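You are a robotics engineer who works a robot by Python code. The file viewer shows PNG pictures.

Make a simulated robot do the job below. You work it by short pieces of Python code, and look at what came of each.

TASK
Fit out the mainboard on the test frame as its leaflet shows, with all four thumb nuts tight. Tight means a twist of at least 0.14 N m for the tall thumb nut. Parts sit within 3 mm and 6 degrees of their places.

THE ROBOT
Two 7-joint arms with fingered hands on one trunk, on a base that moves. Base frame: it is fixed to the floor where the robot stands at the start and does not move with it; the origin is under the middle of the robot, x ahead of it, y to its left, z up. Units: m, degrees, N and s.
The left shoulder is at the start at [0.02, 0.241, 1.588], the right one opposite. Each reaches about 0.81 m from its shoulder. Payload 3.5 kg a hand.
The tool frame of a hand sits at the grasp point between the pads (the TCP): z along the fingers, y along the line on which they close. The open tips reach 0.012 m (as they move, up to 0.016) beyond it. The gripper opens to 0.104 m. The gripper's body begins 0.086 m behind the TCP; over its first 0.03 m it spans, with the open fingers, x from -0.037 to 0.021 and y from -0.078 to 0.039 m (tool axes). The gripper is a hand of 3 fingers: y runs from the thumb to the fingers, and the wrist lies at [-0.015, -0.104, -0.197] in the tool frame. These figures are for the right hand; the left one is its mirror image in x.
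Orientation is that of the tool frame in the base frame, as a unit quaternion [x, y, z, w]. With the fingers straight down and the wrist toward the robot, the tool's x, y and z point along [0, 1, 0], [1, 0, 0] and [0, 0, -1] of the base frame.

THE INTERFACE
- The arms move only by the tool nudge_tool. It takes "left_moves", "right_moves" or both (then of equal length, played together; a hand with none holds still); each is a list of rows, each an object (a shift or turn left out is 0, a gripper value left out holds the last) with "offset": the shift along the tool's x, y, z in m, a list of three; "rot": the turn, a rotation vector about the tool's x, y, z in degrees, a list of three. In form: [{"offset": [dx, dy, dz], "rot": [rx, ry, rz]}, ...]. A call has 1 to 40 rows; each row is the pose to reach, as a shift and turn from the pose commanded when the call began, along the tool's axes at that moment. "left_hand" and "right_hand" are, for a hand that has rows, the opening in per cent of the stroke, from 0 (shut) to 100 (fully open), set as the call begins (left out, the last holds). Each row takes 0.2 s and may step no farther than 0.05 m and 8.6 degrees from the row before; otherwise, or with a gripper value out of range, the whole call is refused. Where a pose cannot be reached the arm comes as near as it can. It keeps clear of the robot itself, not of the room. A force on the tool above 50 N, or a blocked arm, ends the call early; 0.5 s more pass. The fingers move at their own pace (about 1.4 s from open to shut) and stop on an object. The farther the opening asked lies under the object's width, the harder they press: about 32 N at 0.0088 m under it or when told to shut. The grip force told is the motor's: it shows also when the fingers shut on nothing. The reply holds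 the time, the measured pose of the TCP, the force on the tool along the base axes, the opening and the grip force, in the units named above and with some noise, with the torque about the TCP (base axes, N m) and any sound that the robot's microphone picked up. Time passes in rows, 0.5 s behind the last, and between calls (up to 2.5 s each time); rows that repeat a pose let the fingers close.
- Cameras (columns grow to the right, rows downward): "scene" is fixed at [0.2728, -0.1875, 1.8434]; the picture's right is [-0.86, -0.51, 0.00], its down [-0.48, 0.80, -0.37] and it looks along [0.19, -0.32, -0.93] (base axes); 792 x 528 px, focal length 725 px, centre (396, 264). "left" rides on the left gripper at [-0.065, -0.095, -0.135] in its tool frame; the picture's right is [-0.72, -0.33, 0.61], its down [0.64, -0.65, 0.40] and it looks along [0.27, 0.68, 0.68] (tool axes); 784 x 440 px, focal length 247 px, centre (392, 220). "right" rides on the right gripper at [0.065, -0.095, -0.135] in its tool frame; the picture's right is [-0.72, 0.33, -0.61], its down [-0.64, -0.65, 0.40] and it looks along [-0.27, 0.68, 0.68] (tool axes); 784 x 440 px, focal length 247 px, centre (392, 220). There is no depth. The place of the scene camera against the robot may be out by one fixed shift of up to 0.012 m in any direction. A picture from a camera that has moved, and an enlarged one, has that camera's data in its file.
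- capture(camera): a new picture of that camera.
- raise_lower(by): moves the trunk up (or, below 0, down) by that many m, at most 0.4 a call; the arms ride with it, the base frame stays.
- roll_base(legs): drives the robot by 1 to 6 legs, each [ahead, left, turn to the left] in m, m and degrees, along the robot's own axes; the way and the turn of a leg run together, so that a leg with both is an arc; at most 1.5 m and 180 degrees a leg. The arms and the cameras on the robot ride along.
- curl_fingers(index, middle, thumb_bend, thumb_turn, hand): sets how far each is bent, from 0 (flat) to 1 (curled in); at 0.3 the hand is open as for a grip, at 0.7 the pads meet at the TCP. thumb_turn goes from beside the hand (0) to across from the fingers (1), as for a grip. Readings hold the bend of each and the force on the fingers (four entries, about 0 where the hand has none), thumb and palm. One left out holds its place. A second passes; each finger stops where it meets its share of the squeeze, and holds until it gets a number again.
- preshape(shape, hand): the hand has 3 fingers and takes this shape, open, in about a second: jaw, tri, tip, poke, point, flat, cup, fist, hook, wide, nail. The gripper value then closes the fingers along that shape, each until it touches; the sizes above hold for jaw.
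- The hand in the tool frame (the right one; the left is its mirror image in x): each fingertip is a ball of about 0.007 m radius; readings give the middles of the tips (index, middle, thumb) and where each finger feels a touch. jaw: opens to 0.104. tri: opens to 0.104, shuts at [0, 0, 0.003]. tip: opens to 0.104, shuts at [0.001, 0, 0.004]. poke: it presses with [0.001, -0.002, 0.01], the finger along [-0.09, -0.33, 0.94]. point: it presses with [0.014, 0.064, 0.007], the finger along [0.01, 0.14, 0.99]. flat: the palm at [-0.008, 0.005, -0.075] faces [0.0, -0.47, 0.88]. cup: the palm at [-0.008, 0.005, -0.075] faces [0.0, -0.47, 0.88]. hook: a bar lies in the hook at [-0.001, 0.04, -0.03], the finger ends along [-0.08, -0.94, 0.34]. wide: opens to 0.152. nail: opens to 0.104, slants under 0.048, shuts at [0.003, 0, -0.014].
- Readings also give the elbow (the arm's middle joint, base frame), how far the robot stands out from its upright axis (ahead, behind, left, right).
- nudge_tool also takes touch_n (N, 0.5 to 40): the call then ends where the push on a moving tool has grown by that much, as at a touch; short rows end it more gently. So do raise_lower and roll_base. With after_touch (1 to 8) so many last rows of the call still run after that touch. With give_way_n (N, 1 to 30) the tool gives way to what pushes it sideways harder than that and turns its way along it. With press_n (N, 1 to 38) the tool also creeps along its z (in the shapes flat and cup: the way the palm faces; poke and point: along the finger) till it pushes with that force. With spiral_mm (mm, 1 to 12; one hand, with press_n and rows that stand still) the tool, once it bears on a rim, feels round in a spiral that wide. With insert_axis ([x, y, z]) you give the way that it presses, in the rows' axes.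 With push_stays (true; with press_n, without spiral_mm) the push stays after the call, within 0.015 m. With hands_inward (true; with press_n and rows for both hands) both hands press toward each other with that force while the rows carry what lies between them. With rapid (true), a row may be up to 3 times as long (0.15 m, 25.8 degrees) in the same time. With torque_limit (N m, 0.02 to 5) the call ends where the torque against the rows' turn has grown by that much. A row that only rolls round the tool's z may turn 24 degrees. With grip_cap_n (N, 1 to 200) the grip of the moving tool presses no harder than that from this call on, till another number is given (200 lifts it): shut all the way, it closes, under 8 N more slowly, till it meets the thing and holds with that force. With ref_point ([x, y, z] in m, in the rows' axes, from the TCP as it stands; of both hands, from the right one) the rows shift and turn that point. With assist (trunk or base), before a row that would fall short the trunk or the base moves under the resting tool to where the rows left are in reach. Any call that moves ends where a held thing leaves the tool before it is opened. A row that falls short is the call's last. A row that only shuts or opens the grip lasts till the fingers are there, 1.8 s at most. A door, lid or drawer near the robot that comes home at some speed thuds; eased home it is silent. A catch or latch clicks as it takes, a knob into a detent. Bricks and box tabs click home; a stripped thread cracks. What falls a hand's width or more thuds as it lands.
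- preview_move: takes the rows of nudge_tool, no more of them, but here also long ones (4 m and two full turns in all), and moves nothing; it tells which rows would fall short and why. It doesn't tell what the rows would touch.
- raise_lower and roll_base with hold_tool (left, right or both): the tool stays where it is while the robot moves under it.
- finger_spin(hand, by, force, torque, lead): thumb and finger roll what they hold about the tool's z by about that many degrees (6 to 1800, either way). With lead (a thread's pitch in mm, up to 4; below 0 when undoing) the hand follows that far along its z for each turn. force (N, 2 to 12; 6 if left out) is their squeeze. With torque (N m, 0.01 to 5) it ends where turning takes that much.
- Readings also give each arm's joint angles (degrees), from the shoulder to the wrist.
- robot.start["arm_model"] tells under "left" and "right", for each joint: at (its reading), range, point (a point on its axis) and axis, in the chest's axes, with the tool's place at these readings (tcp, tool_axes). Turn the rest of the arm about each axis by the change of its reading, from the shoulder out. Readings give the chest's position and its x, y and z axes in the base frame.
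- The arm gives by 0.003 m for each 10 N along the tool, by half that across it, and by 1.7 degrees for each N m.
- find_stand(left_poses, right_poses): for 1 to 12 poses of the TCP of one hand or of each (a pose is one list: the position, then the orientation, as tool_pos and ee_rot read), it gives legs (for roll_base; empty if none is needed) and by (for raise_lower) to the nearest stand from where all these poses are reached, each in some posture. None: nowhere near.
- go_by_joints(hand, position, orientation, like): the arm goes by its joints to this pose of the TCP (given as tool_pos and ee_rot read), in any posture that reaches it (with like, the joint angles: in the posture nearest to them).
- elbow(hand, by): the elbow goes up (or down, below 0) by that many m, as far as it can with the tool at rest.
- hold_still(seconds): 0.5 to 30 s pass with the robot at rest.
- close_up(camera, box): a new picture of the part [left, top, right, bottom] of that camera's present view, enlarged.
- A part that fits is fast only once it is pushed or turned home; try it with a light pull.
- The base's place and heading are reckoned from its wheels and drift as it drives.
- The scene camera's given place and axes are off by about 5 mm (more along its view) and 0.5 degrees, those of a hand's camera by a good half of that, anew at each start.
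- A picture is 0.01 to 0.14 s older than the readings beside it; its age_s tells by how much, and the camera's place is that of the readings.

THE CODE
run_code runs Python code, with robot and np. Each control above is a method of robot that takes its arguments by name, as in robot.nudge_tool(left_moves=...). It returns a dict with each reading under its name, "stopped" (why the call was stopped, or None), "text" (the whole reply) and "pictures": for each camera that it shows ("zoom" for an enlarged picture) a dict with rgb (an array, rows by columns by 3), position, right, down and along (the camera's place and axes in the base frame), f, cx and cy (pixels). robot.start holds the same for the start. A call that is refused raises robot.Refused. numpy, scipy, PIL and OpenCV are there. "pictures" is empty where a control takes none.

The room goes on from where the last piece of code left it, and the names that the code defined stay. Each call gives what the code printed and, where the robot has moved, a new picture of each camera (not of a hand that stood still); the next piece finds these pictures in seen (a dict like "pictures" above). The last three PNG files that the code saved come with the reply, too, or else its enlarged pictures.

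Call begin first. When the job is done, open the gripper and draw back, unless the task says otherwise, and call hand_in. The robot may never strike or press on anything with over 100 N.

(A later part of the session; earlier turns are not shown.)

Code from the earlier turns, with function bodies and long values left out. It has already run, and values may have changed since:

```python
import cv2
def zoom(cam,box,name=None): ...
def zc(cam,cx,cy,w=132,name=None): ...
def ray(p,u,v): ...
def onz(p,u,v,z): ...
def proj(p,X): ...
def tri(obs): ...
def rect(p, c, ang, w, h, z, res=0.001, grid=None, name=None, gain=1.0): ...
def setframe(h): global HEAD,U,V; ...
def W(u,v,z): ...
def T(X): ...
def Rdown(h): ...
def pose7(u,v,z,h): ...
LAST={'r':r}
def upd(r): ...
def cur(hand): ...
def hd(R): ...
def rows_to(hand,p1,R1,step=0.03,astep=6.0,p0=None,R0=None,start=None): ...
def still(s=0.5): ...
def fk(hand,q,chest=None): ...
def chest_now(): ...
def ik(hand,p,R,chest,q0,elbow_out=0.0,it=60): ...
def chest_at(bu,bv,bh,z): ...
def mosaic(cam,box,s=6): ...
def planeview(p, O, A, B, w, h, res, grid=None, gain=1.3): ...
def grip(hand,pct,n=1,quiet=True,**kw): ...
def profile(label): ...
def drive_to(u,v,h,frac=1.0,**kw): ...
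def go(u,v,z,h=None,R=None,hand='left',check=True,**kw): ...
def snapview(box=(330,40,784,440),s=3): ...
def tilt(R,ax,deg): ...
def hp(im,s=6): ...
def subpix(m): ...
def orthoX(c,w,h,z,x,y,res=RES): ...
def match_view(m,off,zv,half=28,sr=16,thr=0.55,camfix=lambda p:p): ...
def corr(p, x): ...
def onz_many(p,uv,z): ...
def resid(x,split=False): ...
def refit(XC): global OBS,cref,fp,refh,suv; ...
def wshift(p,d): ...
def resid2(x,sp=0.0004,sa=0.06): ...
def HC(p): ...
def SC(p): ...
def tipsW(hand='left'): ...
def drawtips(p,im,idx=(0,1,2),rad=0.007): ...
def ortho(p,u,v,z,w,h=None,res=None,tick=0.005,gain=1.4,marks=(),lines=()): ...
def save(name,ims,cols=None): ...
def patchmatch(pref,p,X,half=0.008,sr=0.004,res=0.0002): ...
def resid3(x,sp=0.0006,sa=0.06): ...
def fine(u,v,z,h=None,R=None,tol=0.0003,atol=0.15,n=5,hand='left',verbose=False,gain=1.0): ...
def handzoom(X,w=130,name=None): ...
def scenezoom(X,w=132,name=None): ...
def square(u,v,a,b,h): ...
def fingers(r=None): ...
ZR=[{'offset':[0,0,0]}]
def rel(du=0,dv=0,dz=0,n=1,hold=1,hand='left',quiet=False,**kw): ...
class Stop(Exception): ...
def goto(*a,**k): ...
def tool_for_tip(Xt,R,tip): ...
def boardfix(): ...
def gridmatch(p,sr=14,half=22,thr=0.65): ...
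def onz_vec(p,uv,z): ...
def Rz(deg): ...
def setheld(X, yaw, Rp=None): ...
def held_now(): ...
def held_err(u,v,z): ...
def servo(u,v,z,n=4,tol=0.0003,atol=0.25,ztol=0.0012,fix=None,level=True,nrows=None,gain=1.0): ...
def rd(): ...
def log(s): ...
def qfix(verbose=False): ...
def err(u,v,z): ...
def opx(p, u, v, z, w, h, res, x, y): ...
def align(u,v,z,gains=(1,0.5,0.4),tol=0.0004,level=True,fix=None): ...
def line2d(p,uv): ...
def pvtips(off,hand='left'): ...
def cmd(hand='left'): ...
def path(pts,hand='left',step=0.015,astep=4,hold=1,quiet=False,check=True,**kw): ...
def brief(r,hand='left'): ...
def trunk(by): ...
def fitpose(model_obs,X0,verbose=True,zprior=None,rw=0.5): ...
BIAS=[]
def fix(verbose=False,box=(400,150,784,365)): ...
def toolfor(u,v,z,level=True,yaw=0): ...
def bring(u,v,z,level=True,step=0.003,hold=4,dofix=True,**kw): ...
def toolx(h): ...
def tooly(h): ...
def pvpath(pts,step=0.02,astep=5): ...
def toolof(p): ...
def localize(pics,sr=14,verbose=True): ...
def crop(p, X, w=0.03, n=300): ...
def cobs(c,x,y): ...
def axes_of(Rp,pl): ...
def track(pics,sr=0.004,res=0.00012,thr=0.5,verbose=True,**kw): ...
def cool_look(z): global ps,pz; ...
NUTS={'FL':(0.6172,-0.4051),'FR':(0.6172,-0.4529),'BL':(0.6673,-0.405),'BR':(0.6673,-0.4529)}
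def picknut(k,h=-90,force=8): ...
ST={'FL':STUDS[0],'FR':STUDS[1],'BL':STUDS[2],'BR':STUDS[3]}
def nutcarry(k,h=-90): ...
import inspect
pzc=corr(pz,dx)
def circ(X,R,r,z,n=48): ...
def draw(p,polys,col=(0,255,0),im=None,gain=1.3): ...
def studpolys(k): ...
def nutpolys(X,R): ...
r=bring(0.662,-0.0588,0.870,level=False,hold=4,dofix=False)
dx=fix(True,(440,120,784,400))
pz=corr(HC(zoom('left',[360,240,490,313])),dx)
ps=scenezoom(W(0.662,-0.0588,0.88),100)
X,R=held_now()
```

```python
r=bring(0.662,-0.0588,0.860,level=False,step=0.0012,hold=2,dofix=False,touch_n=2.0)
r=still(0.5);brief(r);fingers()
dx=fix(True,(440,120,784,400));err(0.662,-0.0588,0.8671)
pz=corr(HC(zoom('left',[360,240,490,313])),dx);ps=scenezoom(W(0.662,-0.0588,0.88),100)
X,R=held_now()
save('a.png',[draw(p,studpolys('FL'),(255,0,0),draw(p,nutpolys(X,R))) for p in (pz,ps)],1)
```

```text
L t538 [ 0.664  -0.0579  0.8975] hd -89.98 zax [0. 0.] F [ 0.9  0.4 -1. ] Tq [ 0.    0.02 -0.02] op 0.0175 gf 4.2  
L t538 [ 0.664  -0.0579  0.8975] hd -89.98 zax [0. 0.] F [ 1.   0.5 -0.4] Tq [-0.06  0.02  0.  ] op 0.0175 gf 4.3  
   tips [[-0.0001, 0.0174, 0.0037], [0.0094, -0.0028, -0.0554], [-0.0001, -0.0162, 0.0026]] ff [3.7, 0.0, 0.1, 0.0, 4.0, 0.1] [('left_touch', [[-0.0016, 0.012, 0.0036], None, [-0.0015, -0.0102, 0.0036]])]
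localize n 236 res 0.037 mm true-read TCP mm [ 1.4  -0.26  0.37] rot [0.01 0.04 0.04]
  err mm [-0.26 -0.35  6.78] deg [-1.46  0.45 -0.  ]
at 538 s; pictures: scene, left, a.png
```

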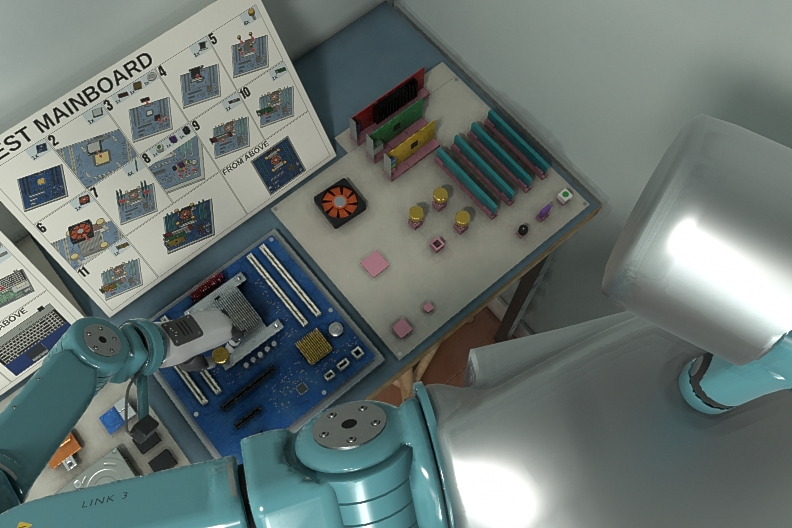

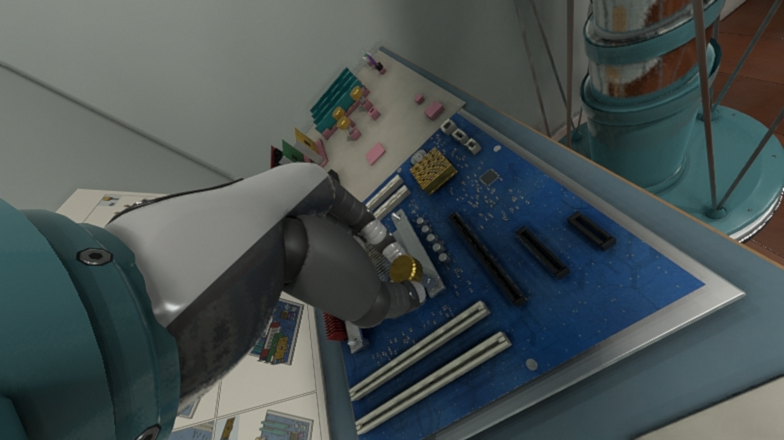

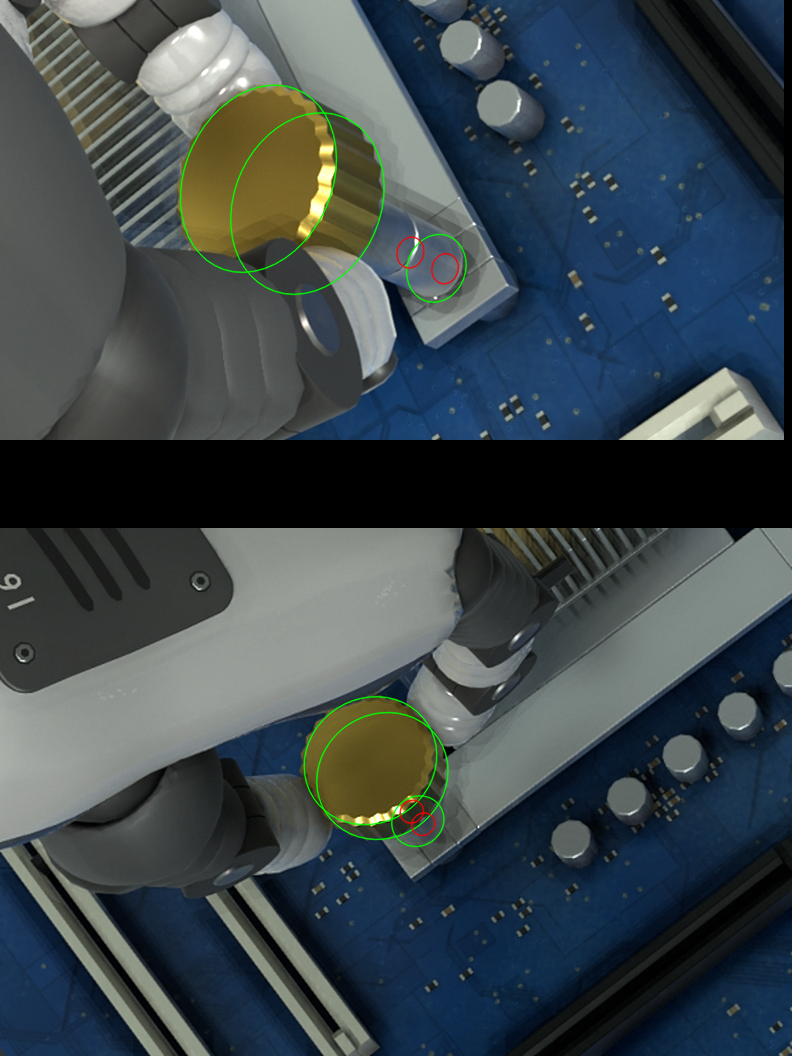

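```python
r=upd(robot.nudge_tool(left_moves=ZR*8,press_n=2.5));brief(r);fingers()
dx=fix(True,(440,120,784,400));err(0.662,-0.0588,0.858)
pz=corr(HC(zoom('left',[360,240,490,313])),dx);ps=scenezoom(W(0.662,-0.0588,0.88),100)
X,R=held_now()
save('a.png',[draw(p,studpolys('FL'),(255,0,0),draw(p,nutpolys(X,R))) for p in (pz,ps)],1)
```

```text
L t540 [ 0.6637 -0.0589  0.8965] hd -89.98 zax [0. 0.] F [2.1 0.5 1.9] Tq [-0.02  0.02  0.  ] op 0.0171 gf 8.7  
   tips [[-0.0001, 0.0162, 0.0039], [0.0095, -0.0024, -0.0579], [0.0, -0.0145, 0.0038]] ff [8.4, 0.0, 0.0, 0.0, 9.8, 0.1] [('left_touch', [[-0.0023, 0.0124, 0.0038], None, [-0.0007, -0.0097, 0.0029]])]
localize n 228 res 0.038 mm true-read TCP mm [0.53 0.58 0.5 ] rot [-0.04 -0.02 -0.01]
  err mm [-0.45 -0.47 -1.31] deg [-1.43  0.51 -0.02]
at 540 s; pictures: scene, a.png
```

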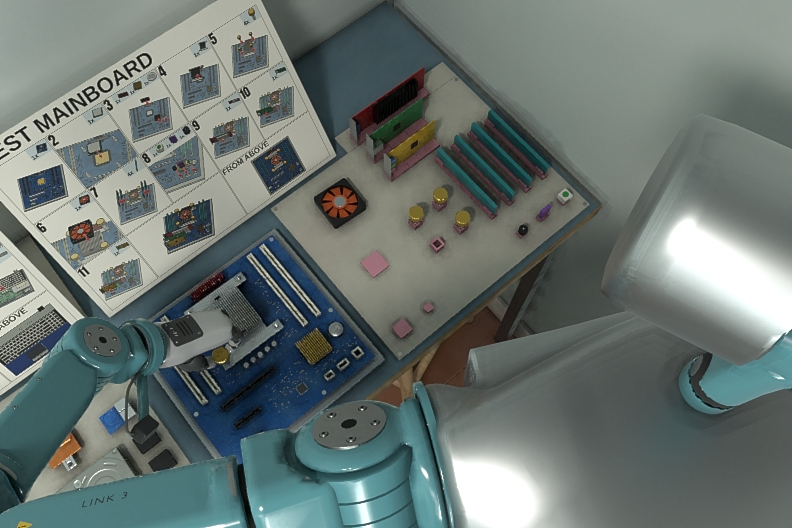

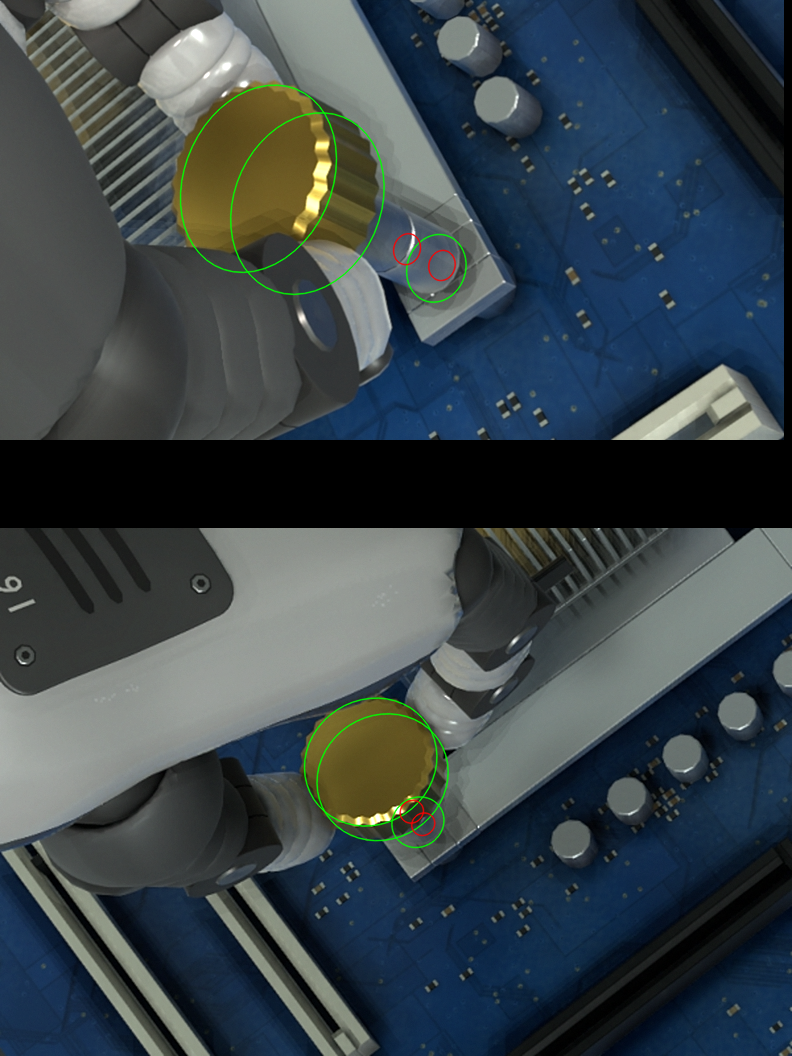

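```python
r=grip('left',27,n=4,quiet=False);fingers()
r=path([(0.6615,-0.0593,0.8985,-90,0.002)],hold=3)
dx=fix(True,(440,120,784,400));print(T(LAST['true'][0]))
pz=corr(HC(zoom('left',[360,240,490,313])),dx);ps=scenezoom(W(0.662,-0.0588,0.88),100)
X,R=fitpose([((0,0,0.041),pz,256,176)],W(0.662,-0.0588,0.86),verbose=False)
X=W(0.662,-0.0588,0.86);R=np.eye(3)
save('a.png',[draw(p,studpolys('FL'),(255,0,0),draw(p,nutpolys(X,R))) for p in (pz,ps)],1)
```

```text
L t543 [ 0.6639 -0.059   0.8967] hd -89.98 zax [-0.   0.1] F [ 0.5 -0.2  0.2] Tq [ 0.04 -0.02 -0.01] op 0.0263 gf 0.0  
   tips [[0.0009, 0.0209, 0.004], [0.0081, -0.0039, -0.0484], [0.0, -0.0206, 0.0033]] ff [0.0, 0.0, 0.1, 0.0, 0.0, 0.1] []
L t544 [ 0.6625 -0.06    0.8967] hd -89.98 zax [-0.   0.1] F [ 0.9 -0.   0.1] Tq [-0.02  0.   -0.03] op 0.0263 gf 0.1  
localize n 214 res 0.043 mm true-read TCP mm [-0.59 -0.3   0.93] rot [0.05 0.1  0.08]
[ 0.6623 -0.0587  0.8987]
at 544 s; pictures: scene, left, a.png
```

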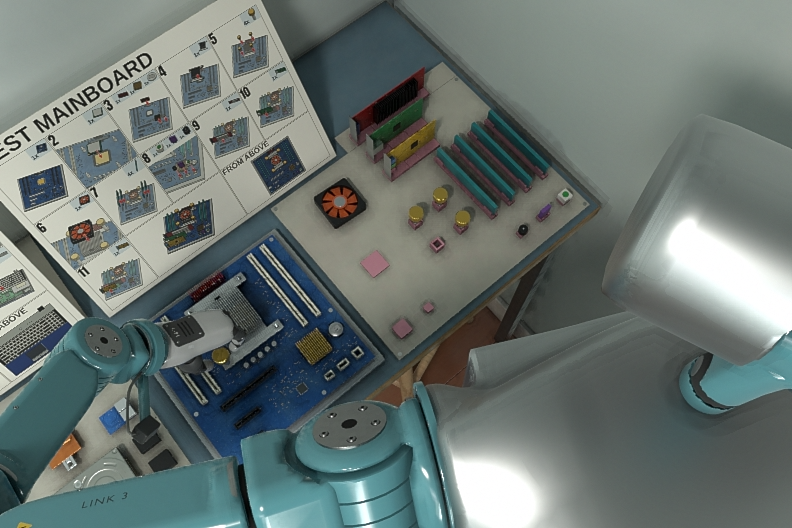

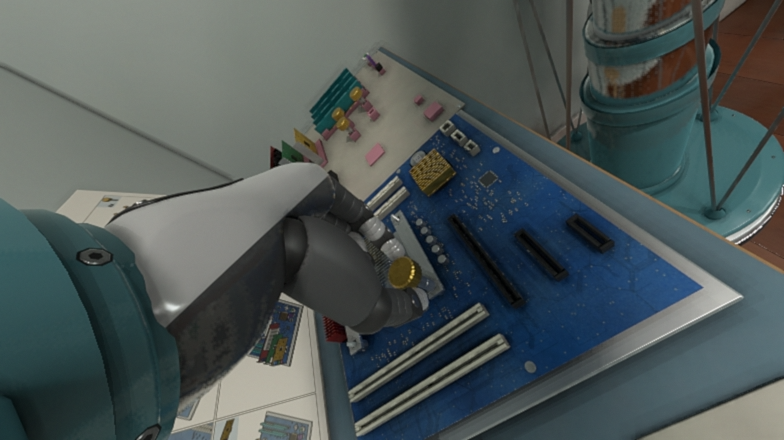

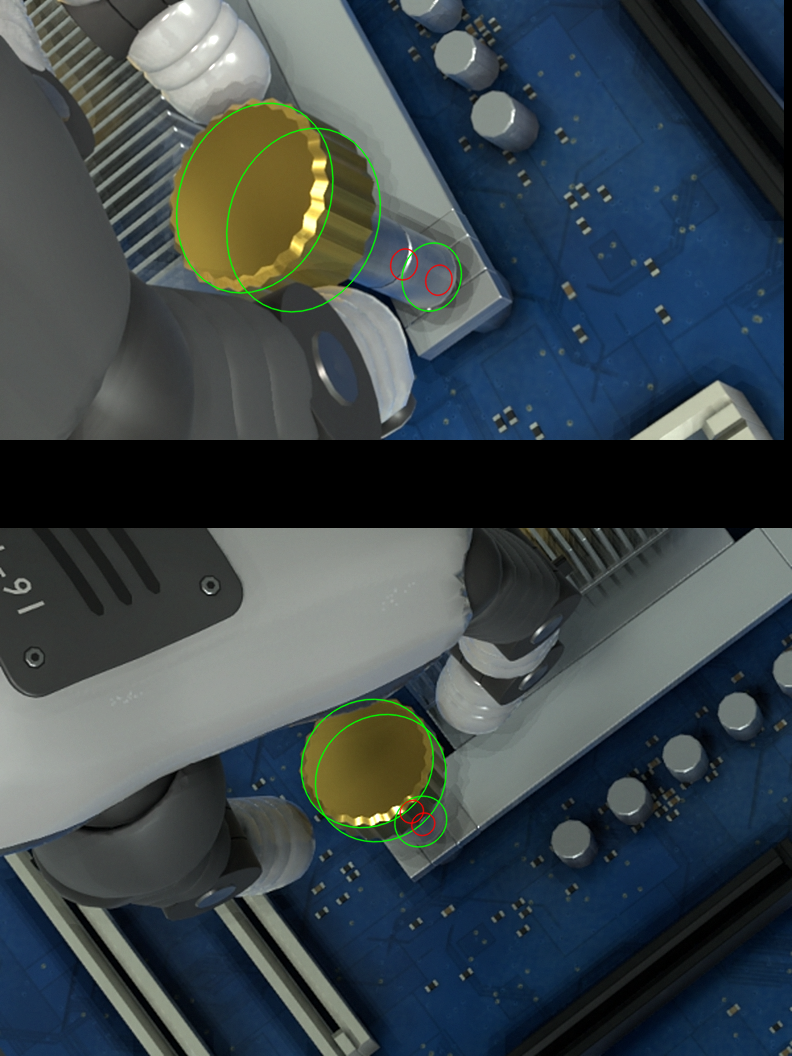

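```python
def nutlook(k,zb=0.858,box=(440,120,784,400),name='a.png',dofix=True):
    dx=fix(False,box) if dofix else np.zeros(6)
    print('TCP true',T(LAST['true'][0]))
    X=W(*ST[k],zb)
    pz=corr(handzoom(W(*ST[k],0.88),130),dx);ps=scenezoom(W(*ST[k],0.88),100)
    save(name,[draw(p,studpolys(k),(255,0,0),draw(p,nutpolys(X,np.eye(3)))) for p in (pz,ps)],1)
    return pz,ps
r=upd(robot.finger_spin(hand='left',by=360,force=5,torque=0.05,lead=0.7));print(r['text'])
pz,ps=nutlook('FL',0.860)
```

```text
time: 568.6
left_tool_pos: [0.6082, -0.2692, 0.8964]
left_ee_rot: [0.987, -0.162, 0.0, -0.001]
left_ft_force: [0.3, -0.1, -1.0]
left_mean force: [-0.29, -0.57, 0.28]
left_torque: [-0.03, 0.03, 0.01]
left_opening: 0.0298
left_grasp_force: 0.1
left_shape: tip
left_bend: [0.6, 0.94, 0.58, 1.0]
left_finger forces: [0.0, 0.1, 0.0, 0.0, 0.0, 0.0]
left_fingertips: [[-0.0003, 0.0202, 0.0037], [0.0076, -0.0031, -0.0481], [0.0012, -0.0218, 0.0026]]
left_joint angles: [47.2, 97.0, -84.8, 112.1, 129.2, -31.7, -84.5]
left_elbow: [0.5452, 0.0026, 1.2823]
right_tool_pos: [-0.134, -0.4843, 0.4812]
right_ee_rot: [0.871, 0.364, -0.155, -0.292]
right_ft_force: [-0.2, -0.7, 0.2]
right_mean force: [-0.04, -0.07, -0.02]
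right_torque: [-0.02, -0.01, -0.01]
right_opening: 0.0959
right_grasp_force: 0.0
right_shape: fist
right_bend: [1.0, 1.0, 0.85, 0.85]
right_finger forces: [0.0, 0.1, 0.0, 0.0, 0.1, 0.0]
right_fingertips: [[0.0064, -0.0048, -0.0573], [-0.01, -0.0072, -0.0569], [0.0195, 0.0184, -0.0189]]
right_joint angles: [-6.6, 4.0, -0.2, 3.5, -4.2, 6.3, 3.6]
right_elbow: [-0.0436, -0.5466, 0.9717]
trunk travel left (down, up): [-0.369, 0.386]
robot x, y, heading: [0.1247, -0.3497, -45.2]
stands out: [0.321, 0.24, 0.604, 0.323]
chest position: [0.1477, -0.3689, 1.274]
chest axes: [[0.7038, -0.7059, -0.0792], [0.7082, 0.706, 0.0], [0.0559, -0.0561, 0.9969]]
stops so far: 1
fingers rolled: 358.0
strokes: 11
TCP true [ 0.662  -0.0592  0.8984]
at 569 s; pictures: scene, left, a.png
```

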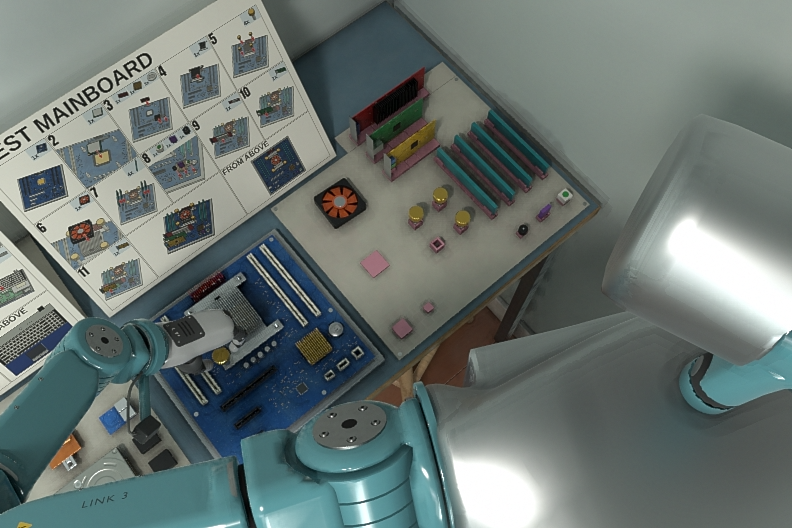

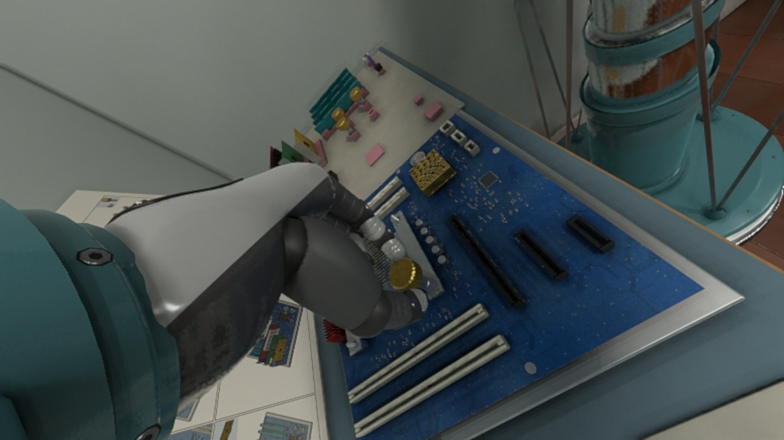

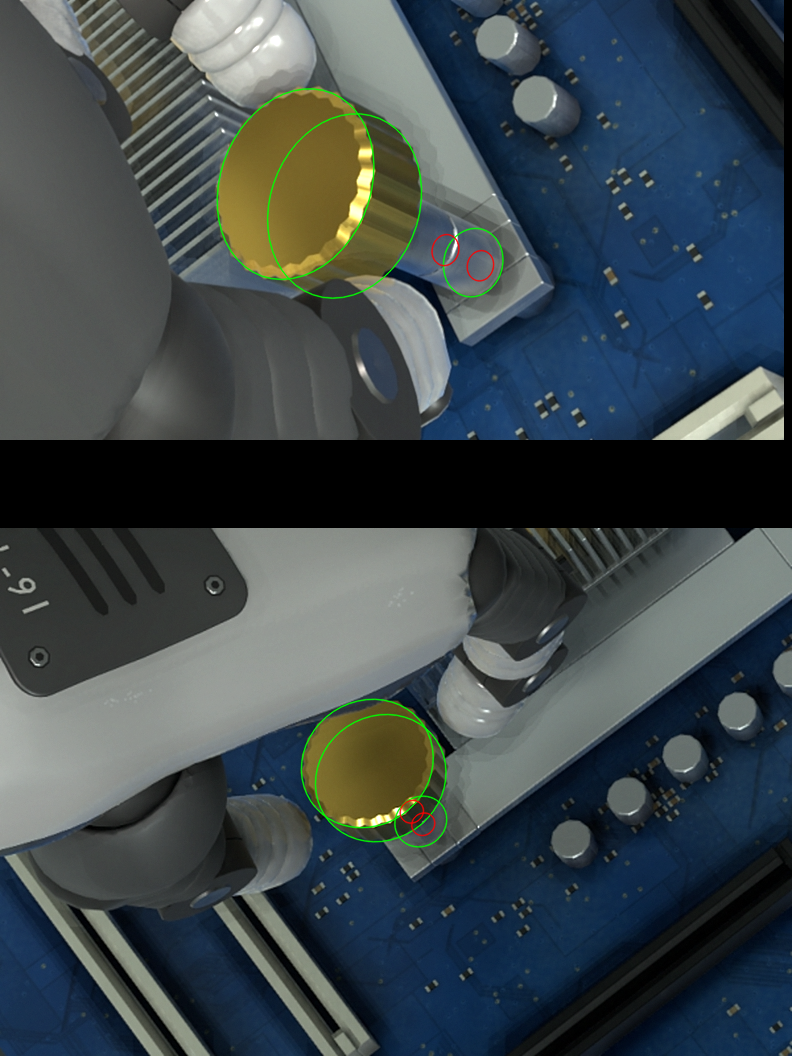

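```python
a=zoom('scene',[205,0,325,80+10],'a.png');b=zoom('scene',[25,195,145,275],'b.png');c=zoom('scene',[220,125,340,205],'c.png')
```

```text
at 569 s; pictures: a.png, b.png, c.png
```

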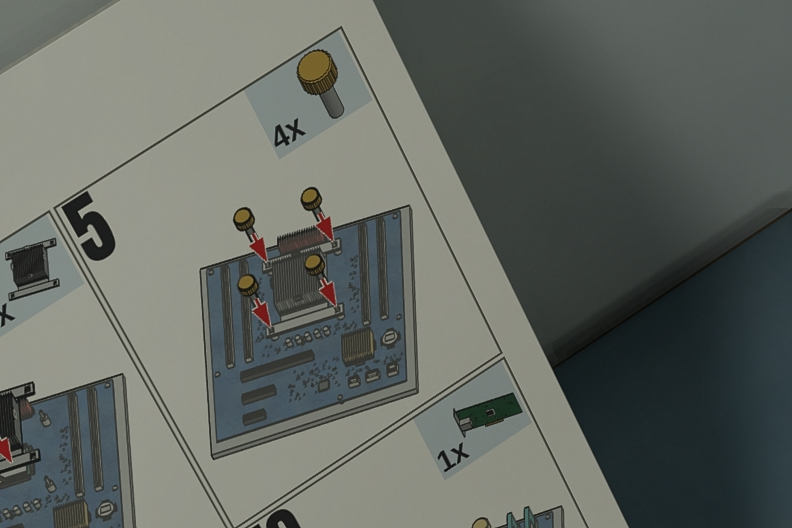

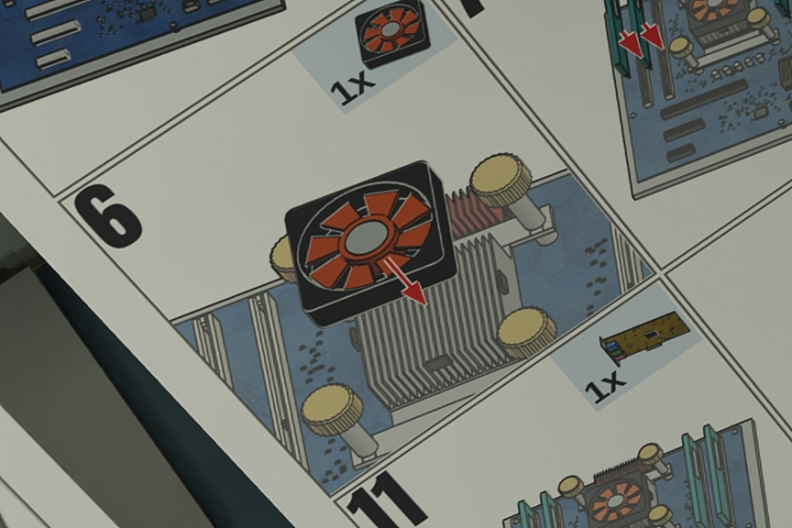

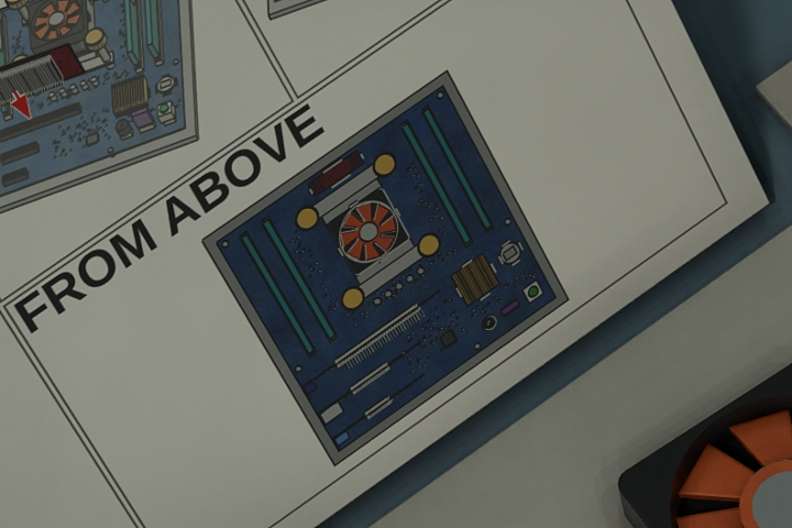

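```python
def spin(by,force,torque,lead):
    r=upd(robot.finger_spin(hand='left',by=by,force=force,torque=torque,lead=lead));brief(r);return r
r=spin(1080,6,0.05,0.8);print(r['stopped'])
pz,ps=nutlook('FL',0.858)
```

```text
L t605 [ 0.6616 -0.0598  0.8964] hd -89.98 zax [-0.   0.1] F [ 0.9  0.3 -0.1] Tq [ 0.    0.   -0.02] op 0.0186 gf 0.0 the twist at the wrist rose to the torque asked for ['fingers rolled: 680.0', 'strokes: 17', 'stopped: the twist at the wrist rose to the torque asked for']
the twist at the wrist rose to the torque asked for
TCP true [ 0.6623 -0.0593  0.8972]
at 605 s; pictures: scene, left, a.png
```

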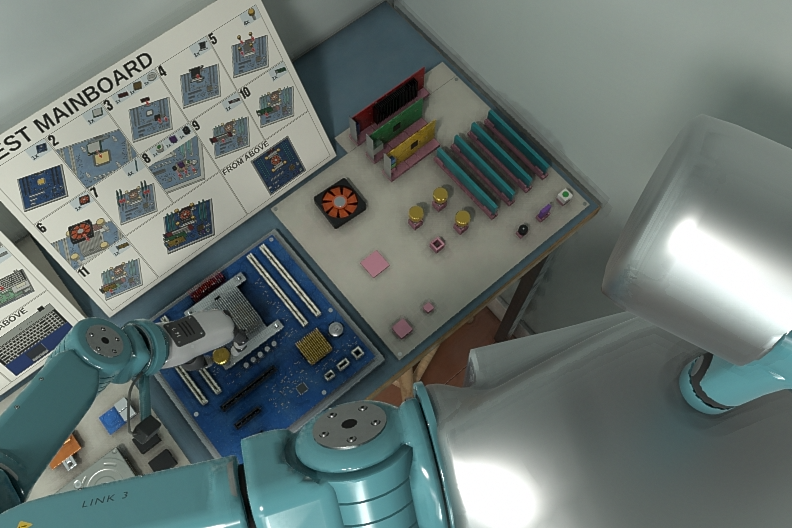

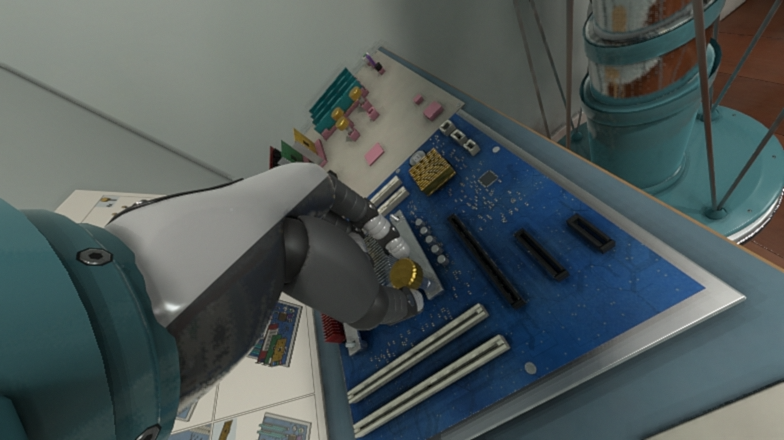

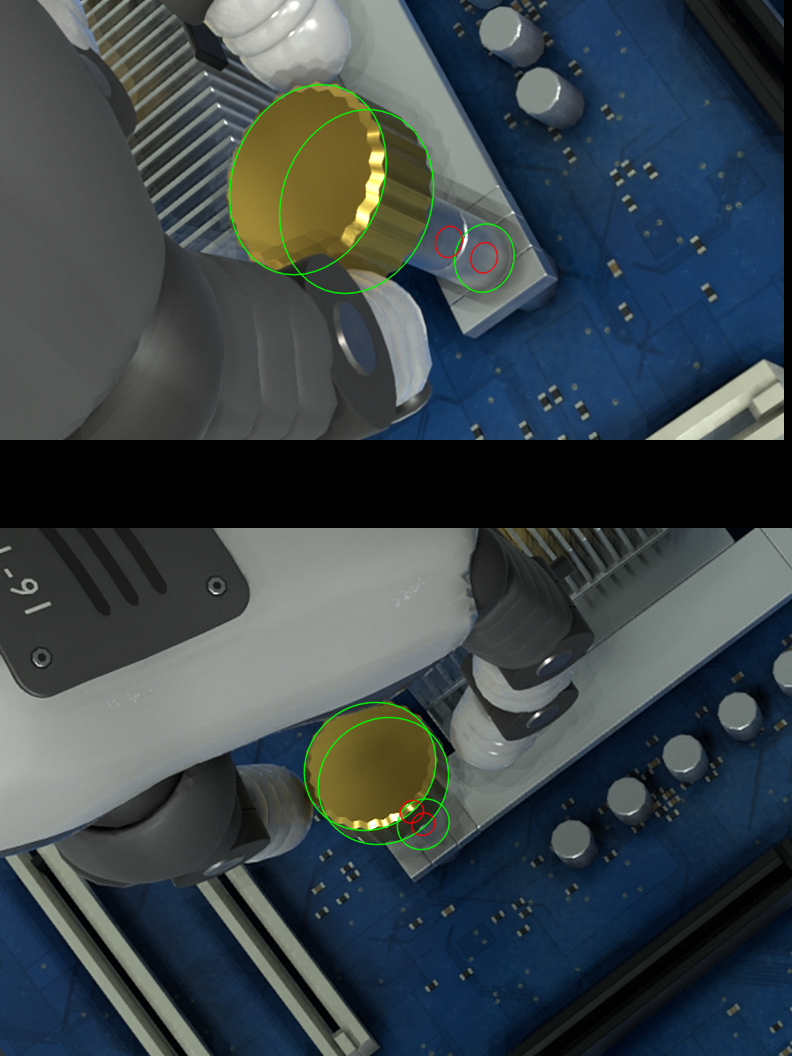

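```python
r=grip('left',33,n=4,quiet=False);fingers()
r=path([(0.6615,-0.0593,0.935,-90,0.008)],hold=1)
print(NUTS)
for k in NUTS:
    for h in (-90,-60):
        c=NUTS[k];rows=rows_to('left',W(*c,0.863),Rdown(h),0.03,6.0)
        print(k,h,robot.preview_move(left_moves=rows)['text'][:200])
```

```text
L t606 [ 0.6616 -0.0597  0.8964] hd -89.98 zax [-0.   0.1] F [-1.3 -0.   0.3] Tq [0.01 0.01 0.02] op 0.0357 gf 0.0  
   tips [[-0.0002, 0.0248, 0.0029], [0.0085, -0.0035, -0.0473], [-0.0004, -0.0248, 0.0033]] ff [0.0, 0.1, 0.1, 0.0, 0.1, 0.0] []
L t608 [ 0.6589 -0.0593  0.9352] hd -90.09 zax [-0.   0.1] F [ 0.2 -0.9  0.8] Tq [-0.01  0.04 -0.01] op 0.0357 gf 0.1  
{'FL': (0.6172, -0.4051), 'FR': (0.6172, -0.4529), 'BL': (0.6673, -0.405), 'BR': (0.6673, -0.4529)}
FL -90 every row is in reach
left fingertips at the last pose, as now bent (base frame): [[0.45, -0.606, 0.86], [0.467, -0.582, 0.911], [0.466, -0.559, 0.861]]
FL -60 every row is in reach
left fingertips at the last pose, as now bent (base frame): [[0.462, -0.606, 0.86], [0.466, -0.577, 0.911], [0.453, -0.558, 0.861]]
FR -90 every row is in reach
left fingertips at the last pose, as now bent (base frame): [[0.435, -0.651, 0.86], [0.452, -0.627, 0.911], [0.45, -0.604, 0.861]]
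FR -60 every row is in reach
left fingertips at the last pose, as now bent (base frame): [[0.447, -0.652, 0.86], [0.45, -0.622, 0.911], [0.437, -0.604, 0.861]]
BL -90 every row is in reach
left fingertips at the last pose, as now bent (base frame): [[0.498, -0.621, 0.86], [0.515, -0.598, 0.911], [0.513, -0.575, 0.861]]
BL -60 every row is in reach
left fingertips at the last pose, as now bent (base frame): [[0.51, -0.622, 0.86], [0.513, -0.593, 0.911], [0.5, -0.574, 0.861]]
BR -90 every row is in reach
left fingertips at the last pose, as now bent (base frame): [[0.482, -0.667, 0.86], [0.5, -0.643, 0.911], [0.498, -0.62, 0.861]]
BR -60 every row is in reach
left fingertips at the last pose, as now bent (base frame): [[0.495, -0.668, 0.86], [0.498, -0.638, 0.911], [0.485, -0.62, 0.861]]
at 608 s; pictures: scene, left
```

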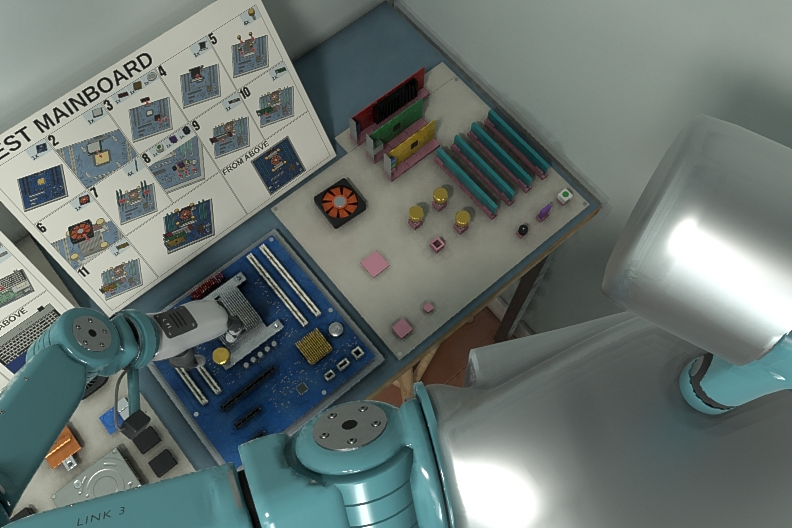

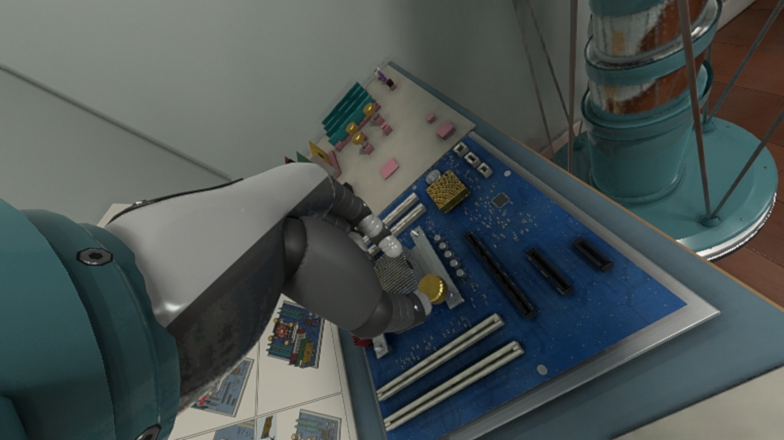

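```python
p=picknut('FR')
```

```text
L t613 [ 0.6167 -0.4546  0.8858] hd -89.98 zax [-0.   0.1] F [-0.5 -0.8 -0.2] Tq [-0.03  0.03  0.01] op 0.0331 gf 0.0  
L t615 [ 0.6169 -0.4546  0.8624] hd -89.98 zax [-0.   0.1] F [ 0.2 -0.2 -0.6] Tq [-0.01 -0.03 -0.04] op 0.0331 gf 0.1  
L t618 [ 0.6171 -0.4546  0.8624] hd -89.98 zax [-0.   0.1] F [-0.7  0.5  0.4] Tq [0.02 0.01 0.01] op 0.0197 gf 7.6  
   tips [[-0.0007, 0.0145, 0.0047], [0.0091, -0.0014, -0.0577], [0.0002, -0.0157, 0.0018]] ff [6.6, 0.0, 0.1, 0.0, 6.6, 0.1] [('left_touch', [[0.0013, 0.0109, 0.0027], None, [0.0015, -0.0112, 0.0027]])]
L t620 [ 0.6165 -0.4544  0.883 ] hd -89.98 zax [-0.   0.1] F [ 0.2 -0.9 -0.6] Tq [-0.    0.01  0.02] op 0.0198 gf 8.4  
   tips [[-0.0007, 0.0145, 0.0047], [0.0091, -0.0014, -0.0577], [0.0002, -0.0157, 0.0018]] ff [6.5, 0.1, 0.1, 0.1, 6.3, 0.1] [('left_touch', [[0.0009, 0.011, 0.0036], None, [0.0013, -0.0101, 0.0032]])]
at 620 s; pictures: scene, left, a.png
```

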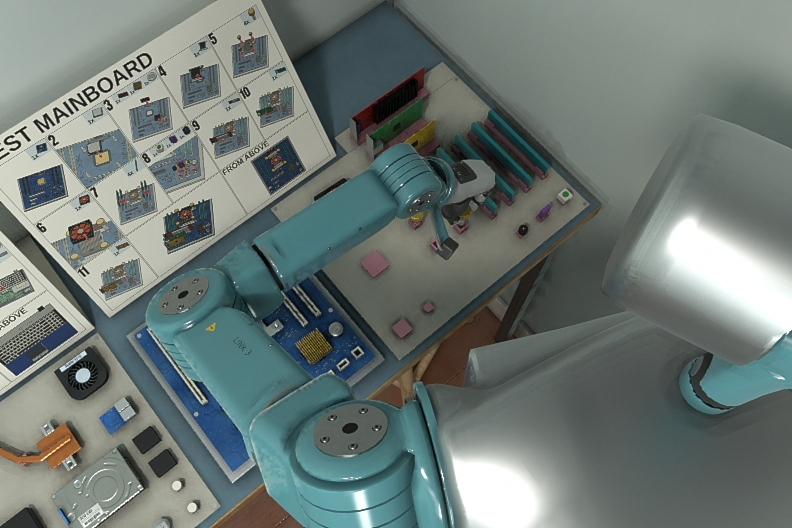

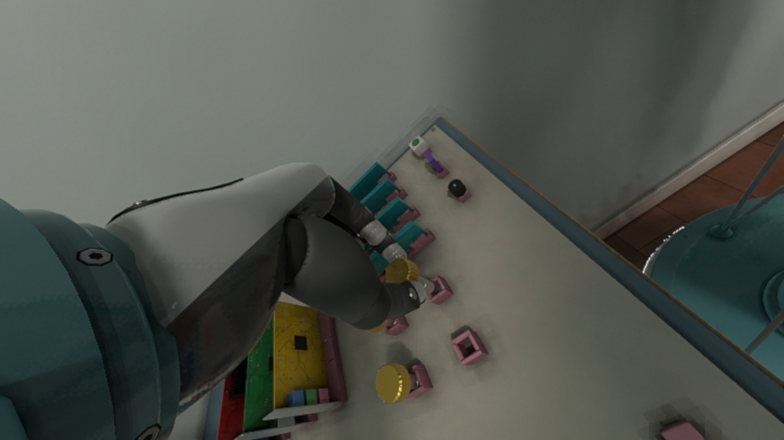

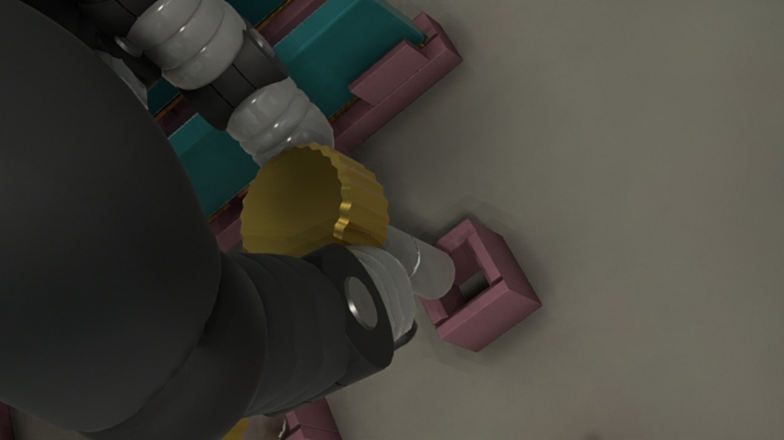

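```python
def nutcarry(k,h=-90):
    s=ST[k];p=T(cur('left')[0])
    r=path([(p[0],p[1],0.945,h,0.012),(s[0],s[1]-0.0005,0.945,h,0.018),(s[0],s[1]-0.0005,0.912,h,0.006)],hold=4);fingers()
    BIAS.clear()
nutcarry('BR')
def nutview(k,box=(440,120,784,400),X=None,R=None):
    global pz,ps,dx
    dx=fix(True,box);t,Rt=LAST['true']
    pz=corr(HC(zoom('left',[360,240,490,313])),dx);ps=scenezoom(W(*ST[k],0.88),100)
    if X is None: X,R=held_now()
    save('a.png',[draw(p,studpolys(k),(255,0,0),draw(p,nutpolys(X,R))) for p in (pz,ps)],1)
nutview('BR')
```

```text
L t627 [ 0.7544 -0.1429  0.9139] hd -89.98 zax [-0.   0.1] F [ 0.1 -0.3 -0.9] Tq [0.01 0.   0.  ] op 0.019 gf 7.6  
   tips [[0.0001, 0.0142, 0.003], [0.0091, -0.0014, -0.0577], [-0.0006, -0.0152, 0.0028]] ff [6.1, 0.0, 0.0, 0.1, 6.1, 0.0] [('left_touch', [[0.0009, 0.0115, 0.0025], None, [0.0013, -0.0113, 0.0024]])]
localize n 227 res 0.020 mm true-read TCP mm [ 0.52 -0.17  0.67] rot [ 0.   -0.05 -0.01]
at 627 s; pictures: scene, left, a.png
```

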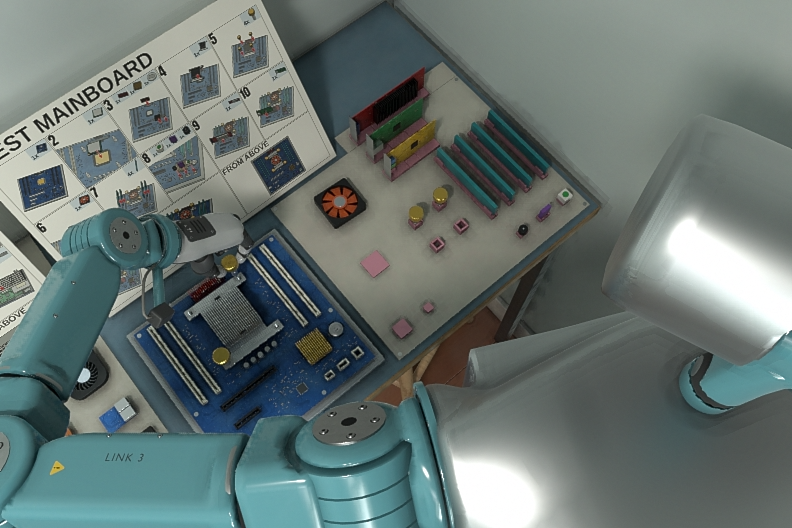

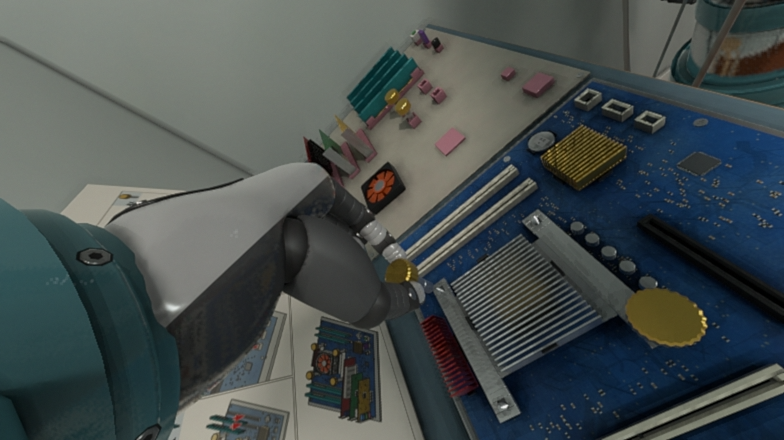

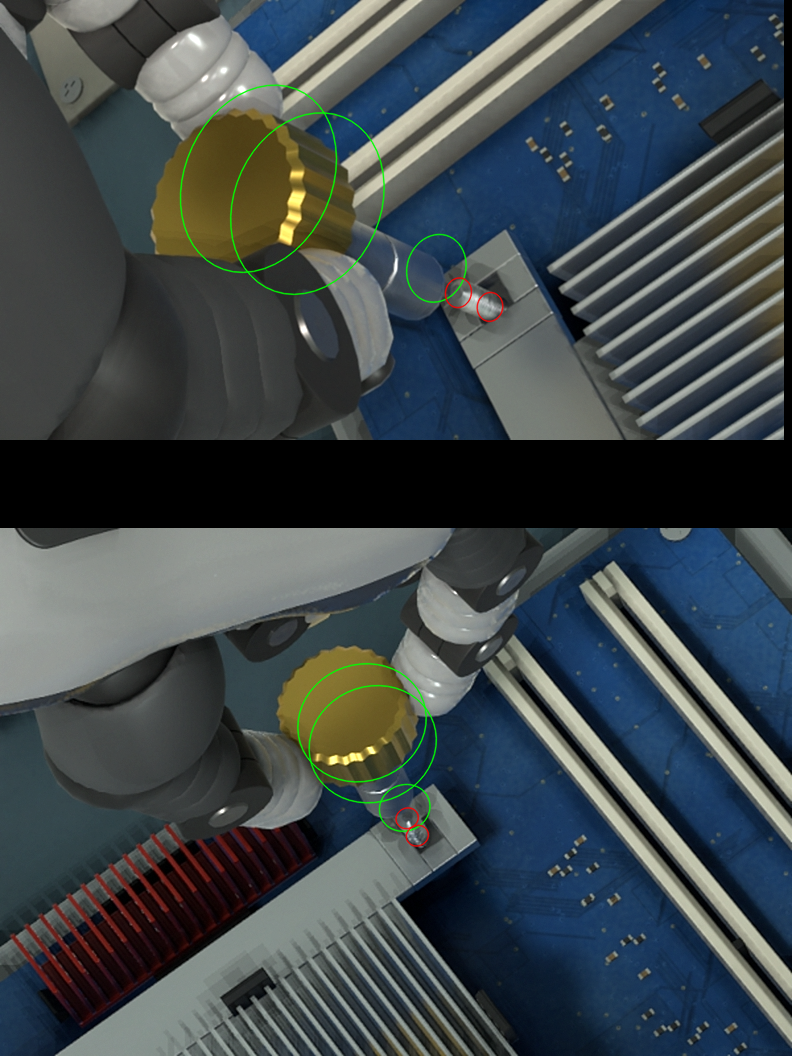

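```python
def nutfit(k,a,b,c,d=None):
    obs=[((0,0,0.041),pz,*a),((0,0,0.041),ps,*b),((0,0,0),pz,*c)]
    if d: obs.append(((0,0,0),ps,*d))
    X,R=fitpose(obs,W(*ST[k],0.875),zprior=(LAST['true'][0][2]-0.0375,0.002))
    setheld(X,0,R)
    save('a.png',[draw(p,studpolys(k),(255,0,0),draw(p,nutpolys(X,R))) for p in (pz,ps)],1)
nutfit('BR',(228,203),(342,177),(414,287))
```

```text
pose [ 0.7559 -0.1425  0.8765] rot(u,v,z) deg [1.1  0.45 0.  ] res mm [0.14 0.14 0.  ]
at 627 s; pictures: a.png
```

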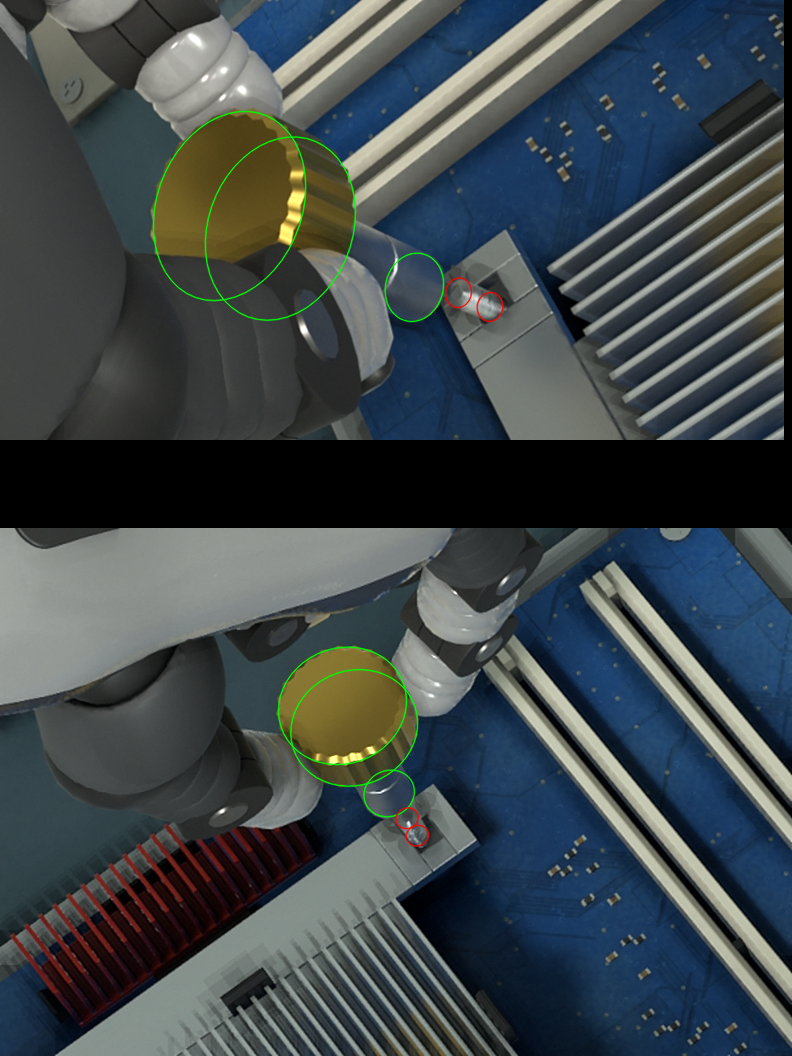

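```python
def nutdown(k,box=(440,120,784,400)):
    s=ST[k]
    r=bring(*s,0.8705,level=False,hold=4,dofix=False)
    fix(False,box);e,_=err(*s,0.8705)
    if np.hypot(e[0],e[1])>0.0009:
        r=bring(*s,0.870,level=False,hold=4,dofix=False);fix(False,box);e,_=err(*s,0.870)
    r=bring(*s,0.8605,level=False,step=0.0012,hold=2,dofix=False,touch_n=2.0)
    r=still(0.5);fingers();nutview(k,box);e,_=err(*s,0.8605)
    return e
e=nutdown('BR')
```

```text
L t628 [ 0.7511 -0.1436  0.9073] hd -89.98 zax [-0.   0.1] F [-0.2  0.3  0.4] Tq [0.02 0.03 0.03] op 0.0189 gf 8.0  
  err mm [-0.23  0.22 -0.71] deg [-1.13 -0.45 -0.  ]
L t631 [ 0.753  -0.143   0.8965] hd -89.98 zax [0. 0.] F [-0.7  0.6 -0.4] Tq [ 0.   -0.01 -0.02] op 0.0196 gf 8.2 TOUCH stopped in row 11  
   tips [[-0.0001, 0.0155, 0.0024], [0.0085, -0.0008, -0.0593], [-0.0006, -0.0152, 0.0028]] ff [6.3, 0.0, 0.0, 0.1, 6.8, 0.1] [('left_touch', [[0.0008, 0.0101, 0.0035], None, [0.0019, -0.0113, 0.002]])]
localize n 212 res 0.018 mm true-read TCP mm [0.02 0.37 0.68] rot [-0.09  0.    0.16]
  err mm [-0.19 -0.14  0.33] deg [-1.06 -0.44 -0.  ]
at 632 s; pictures: scene, left, a.png
```

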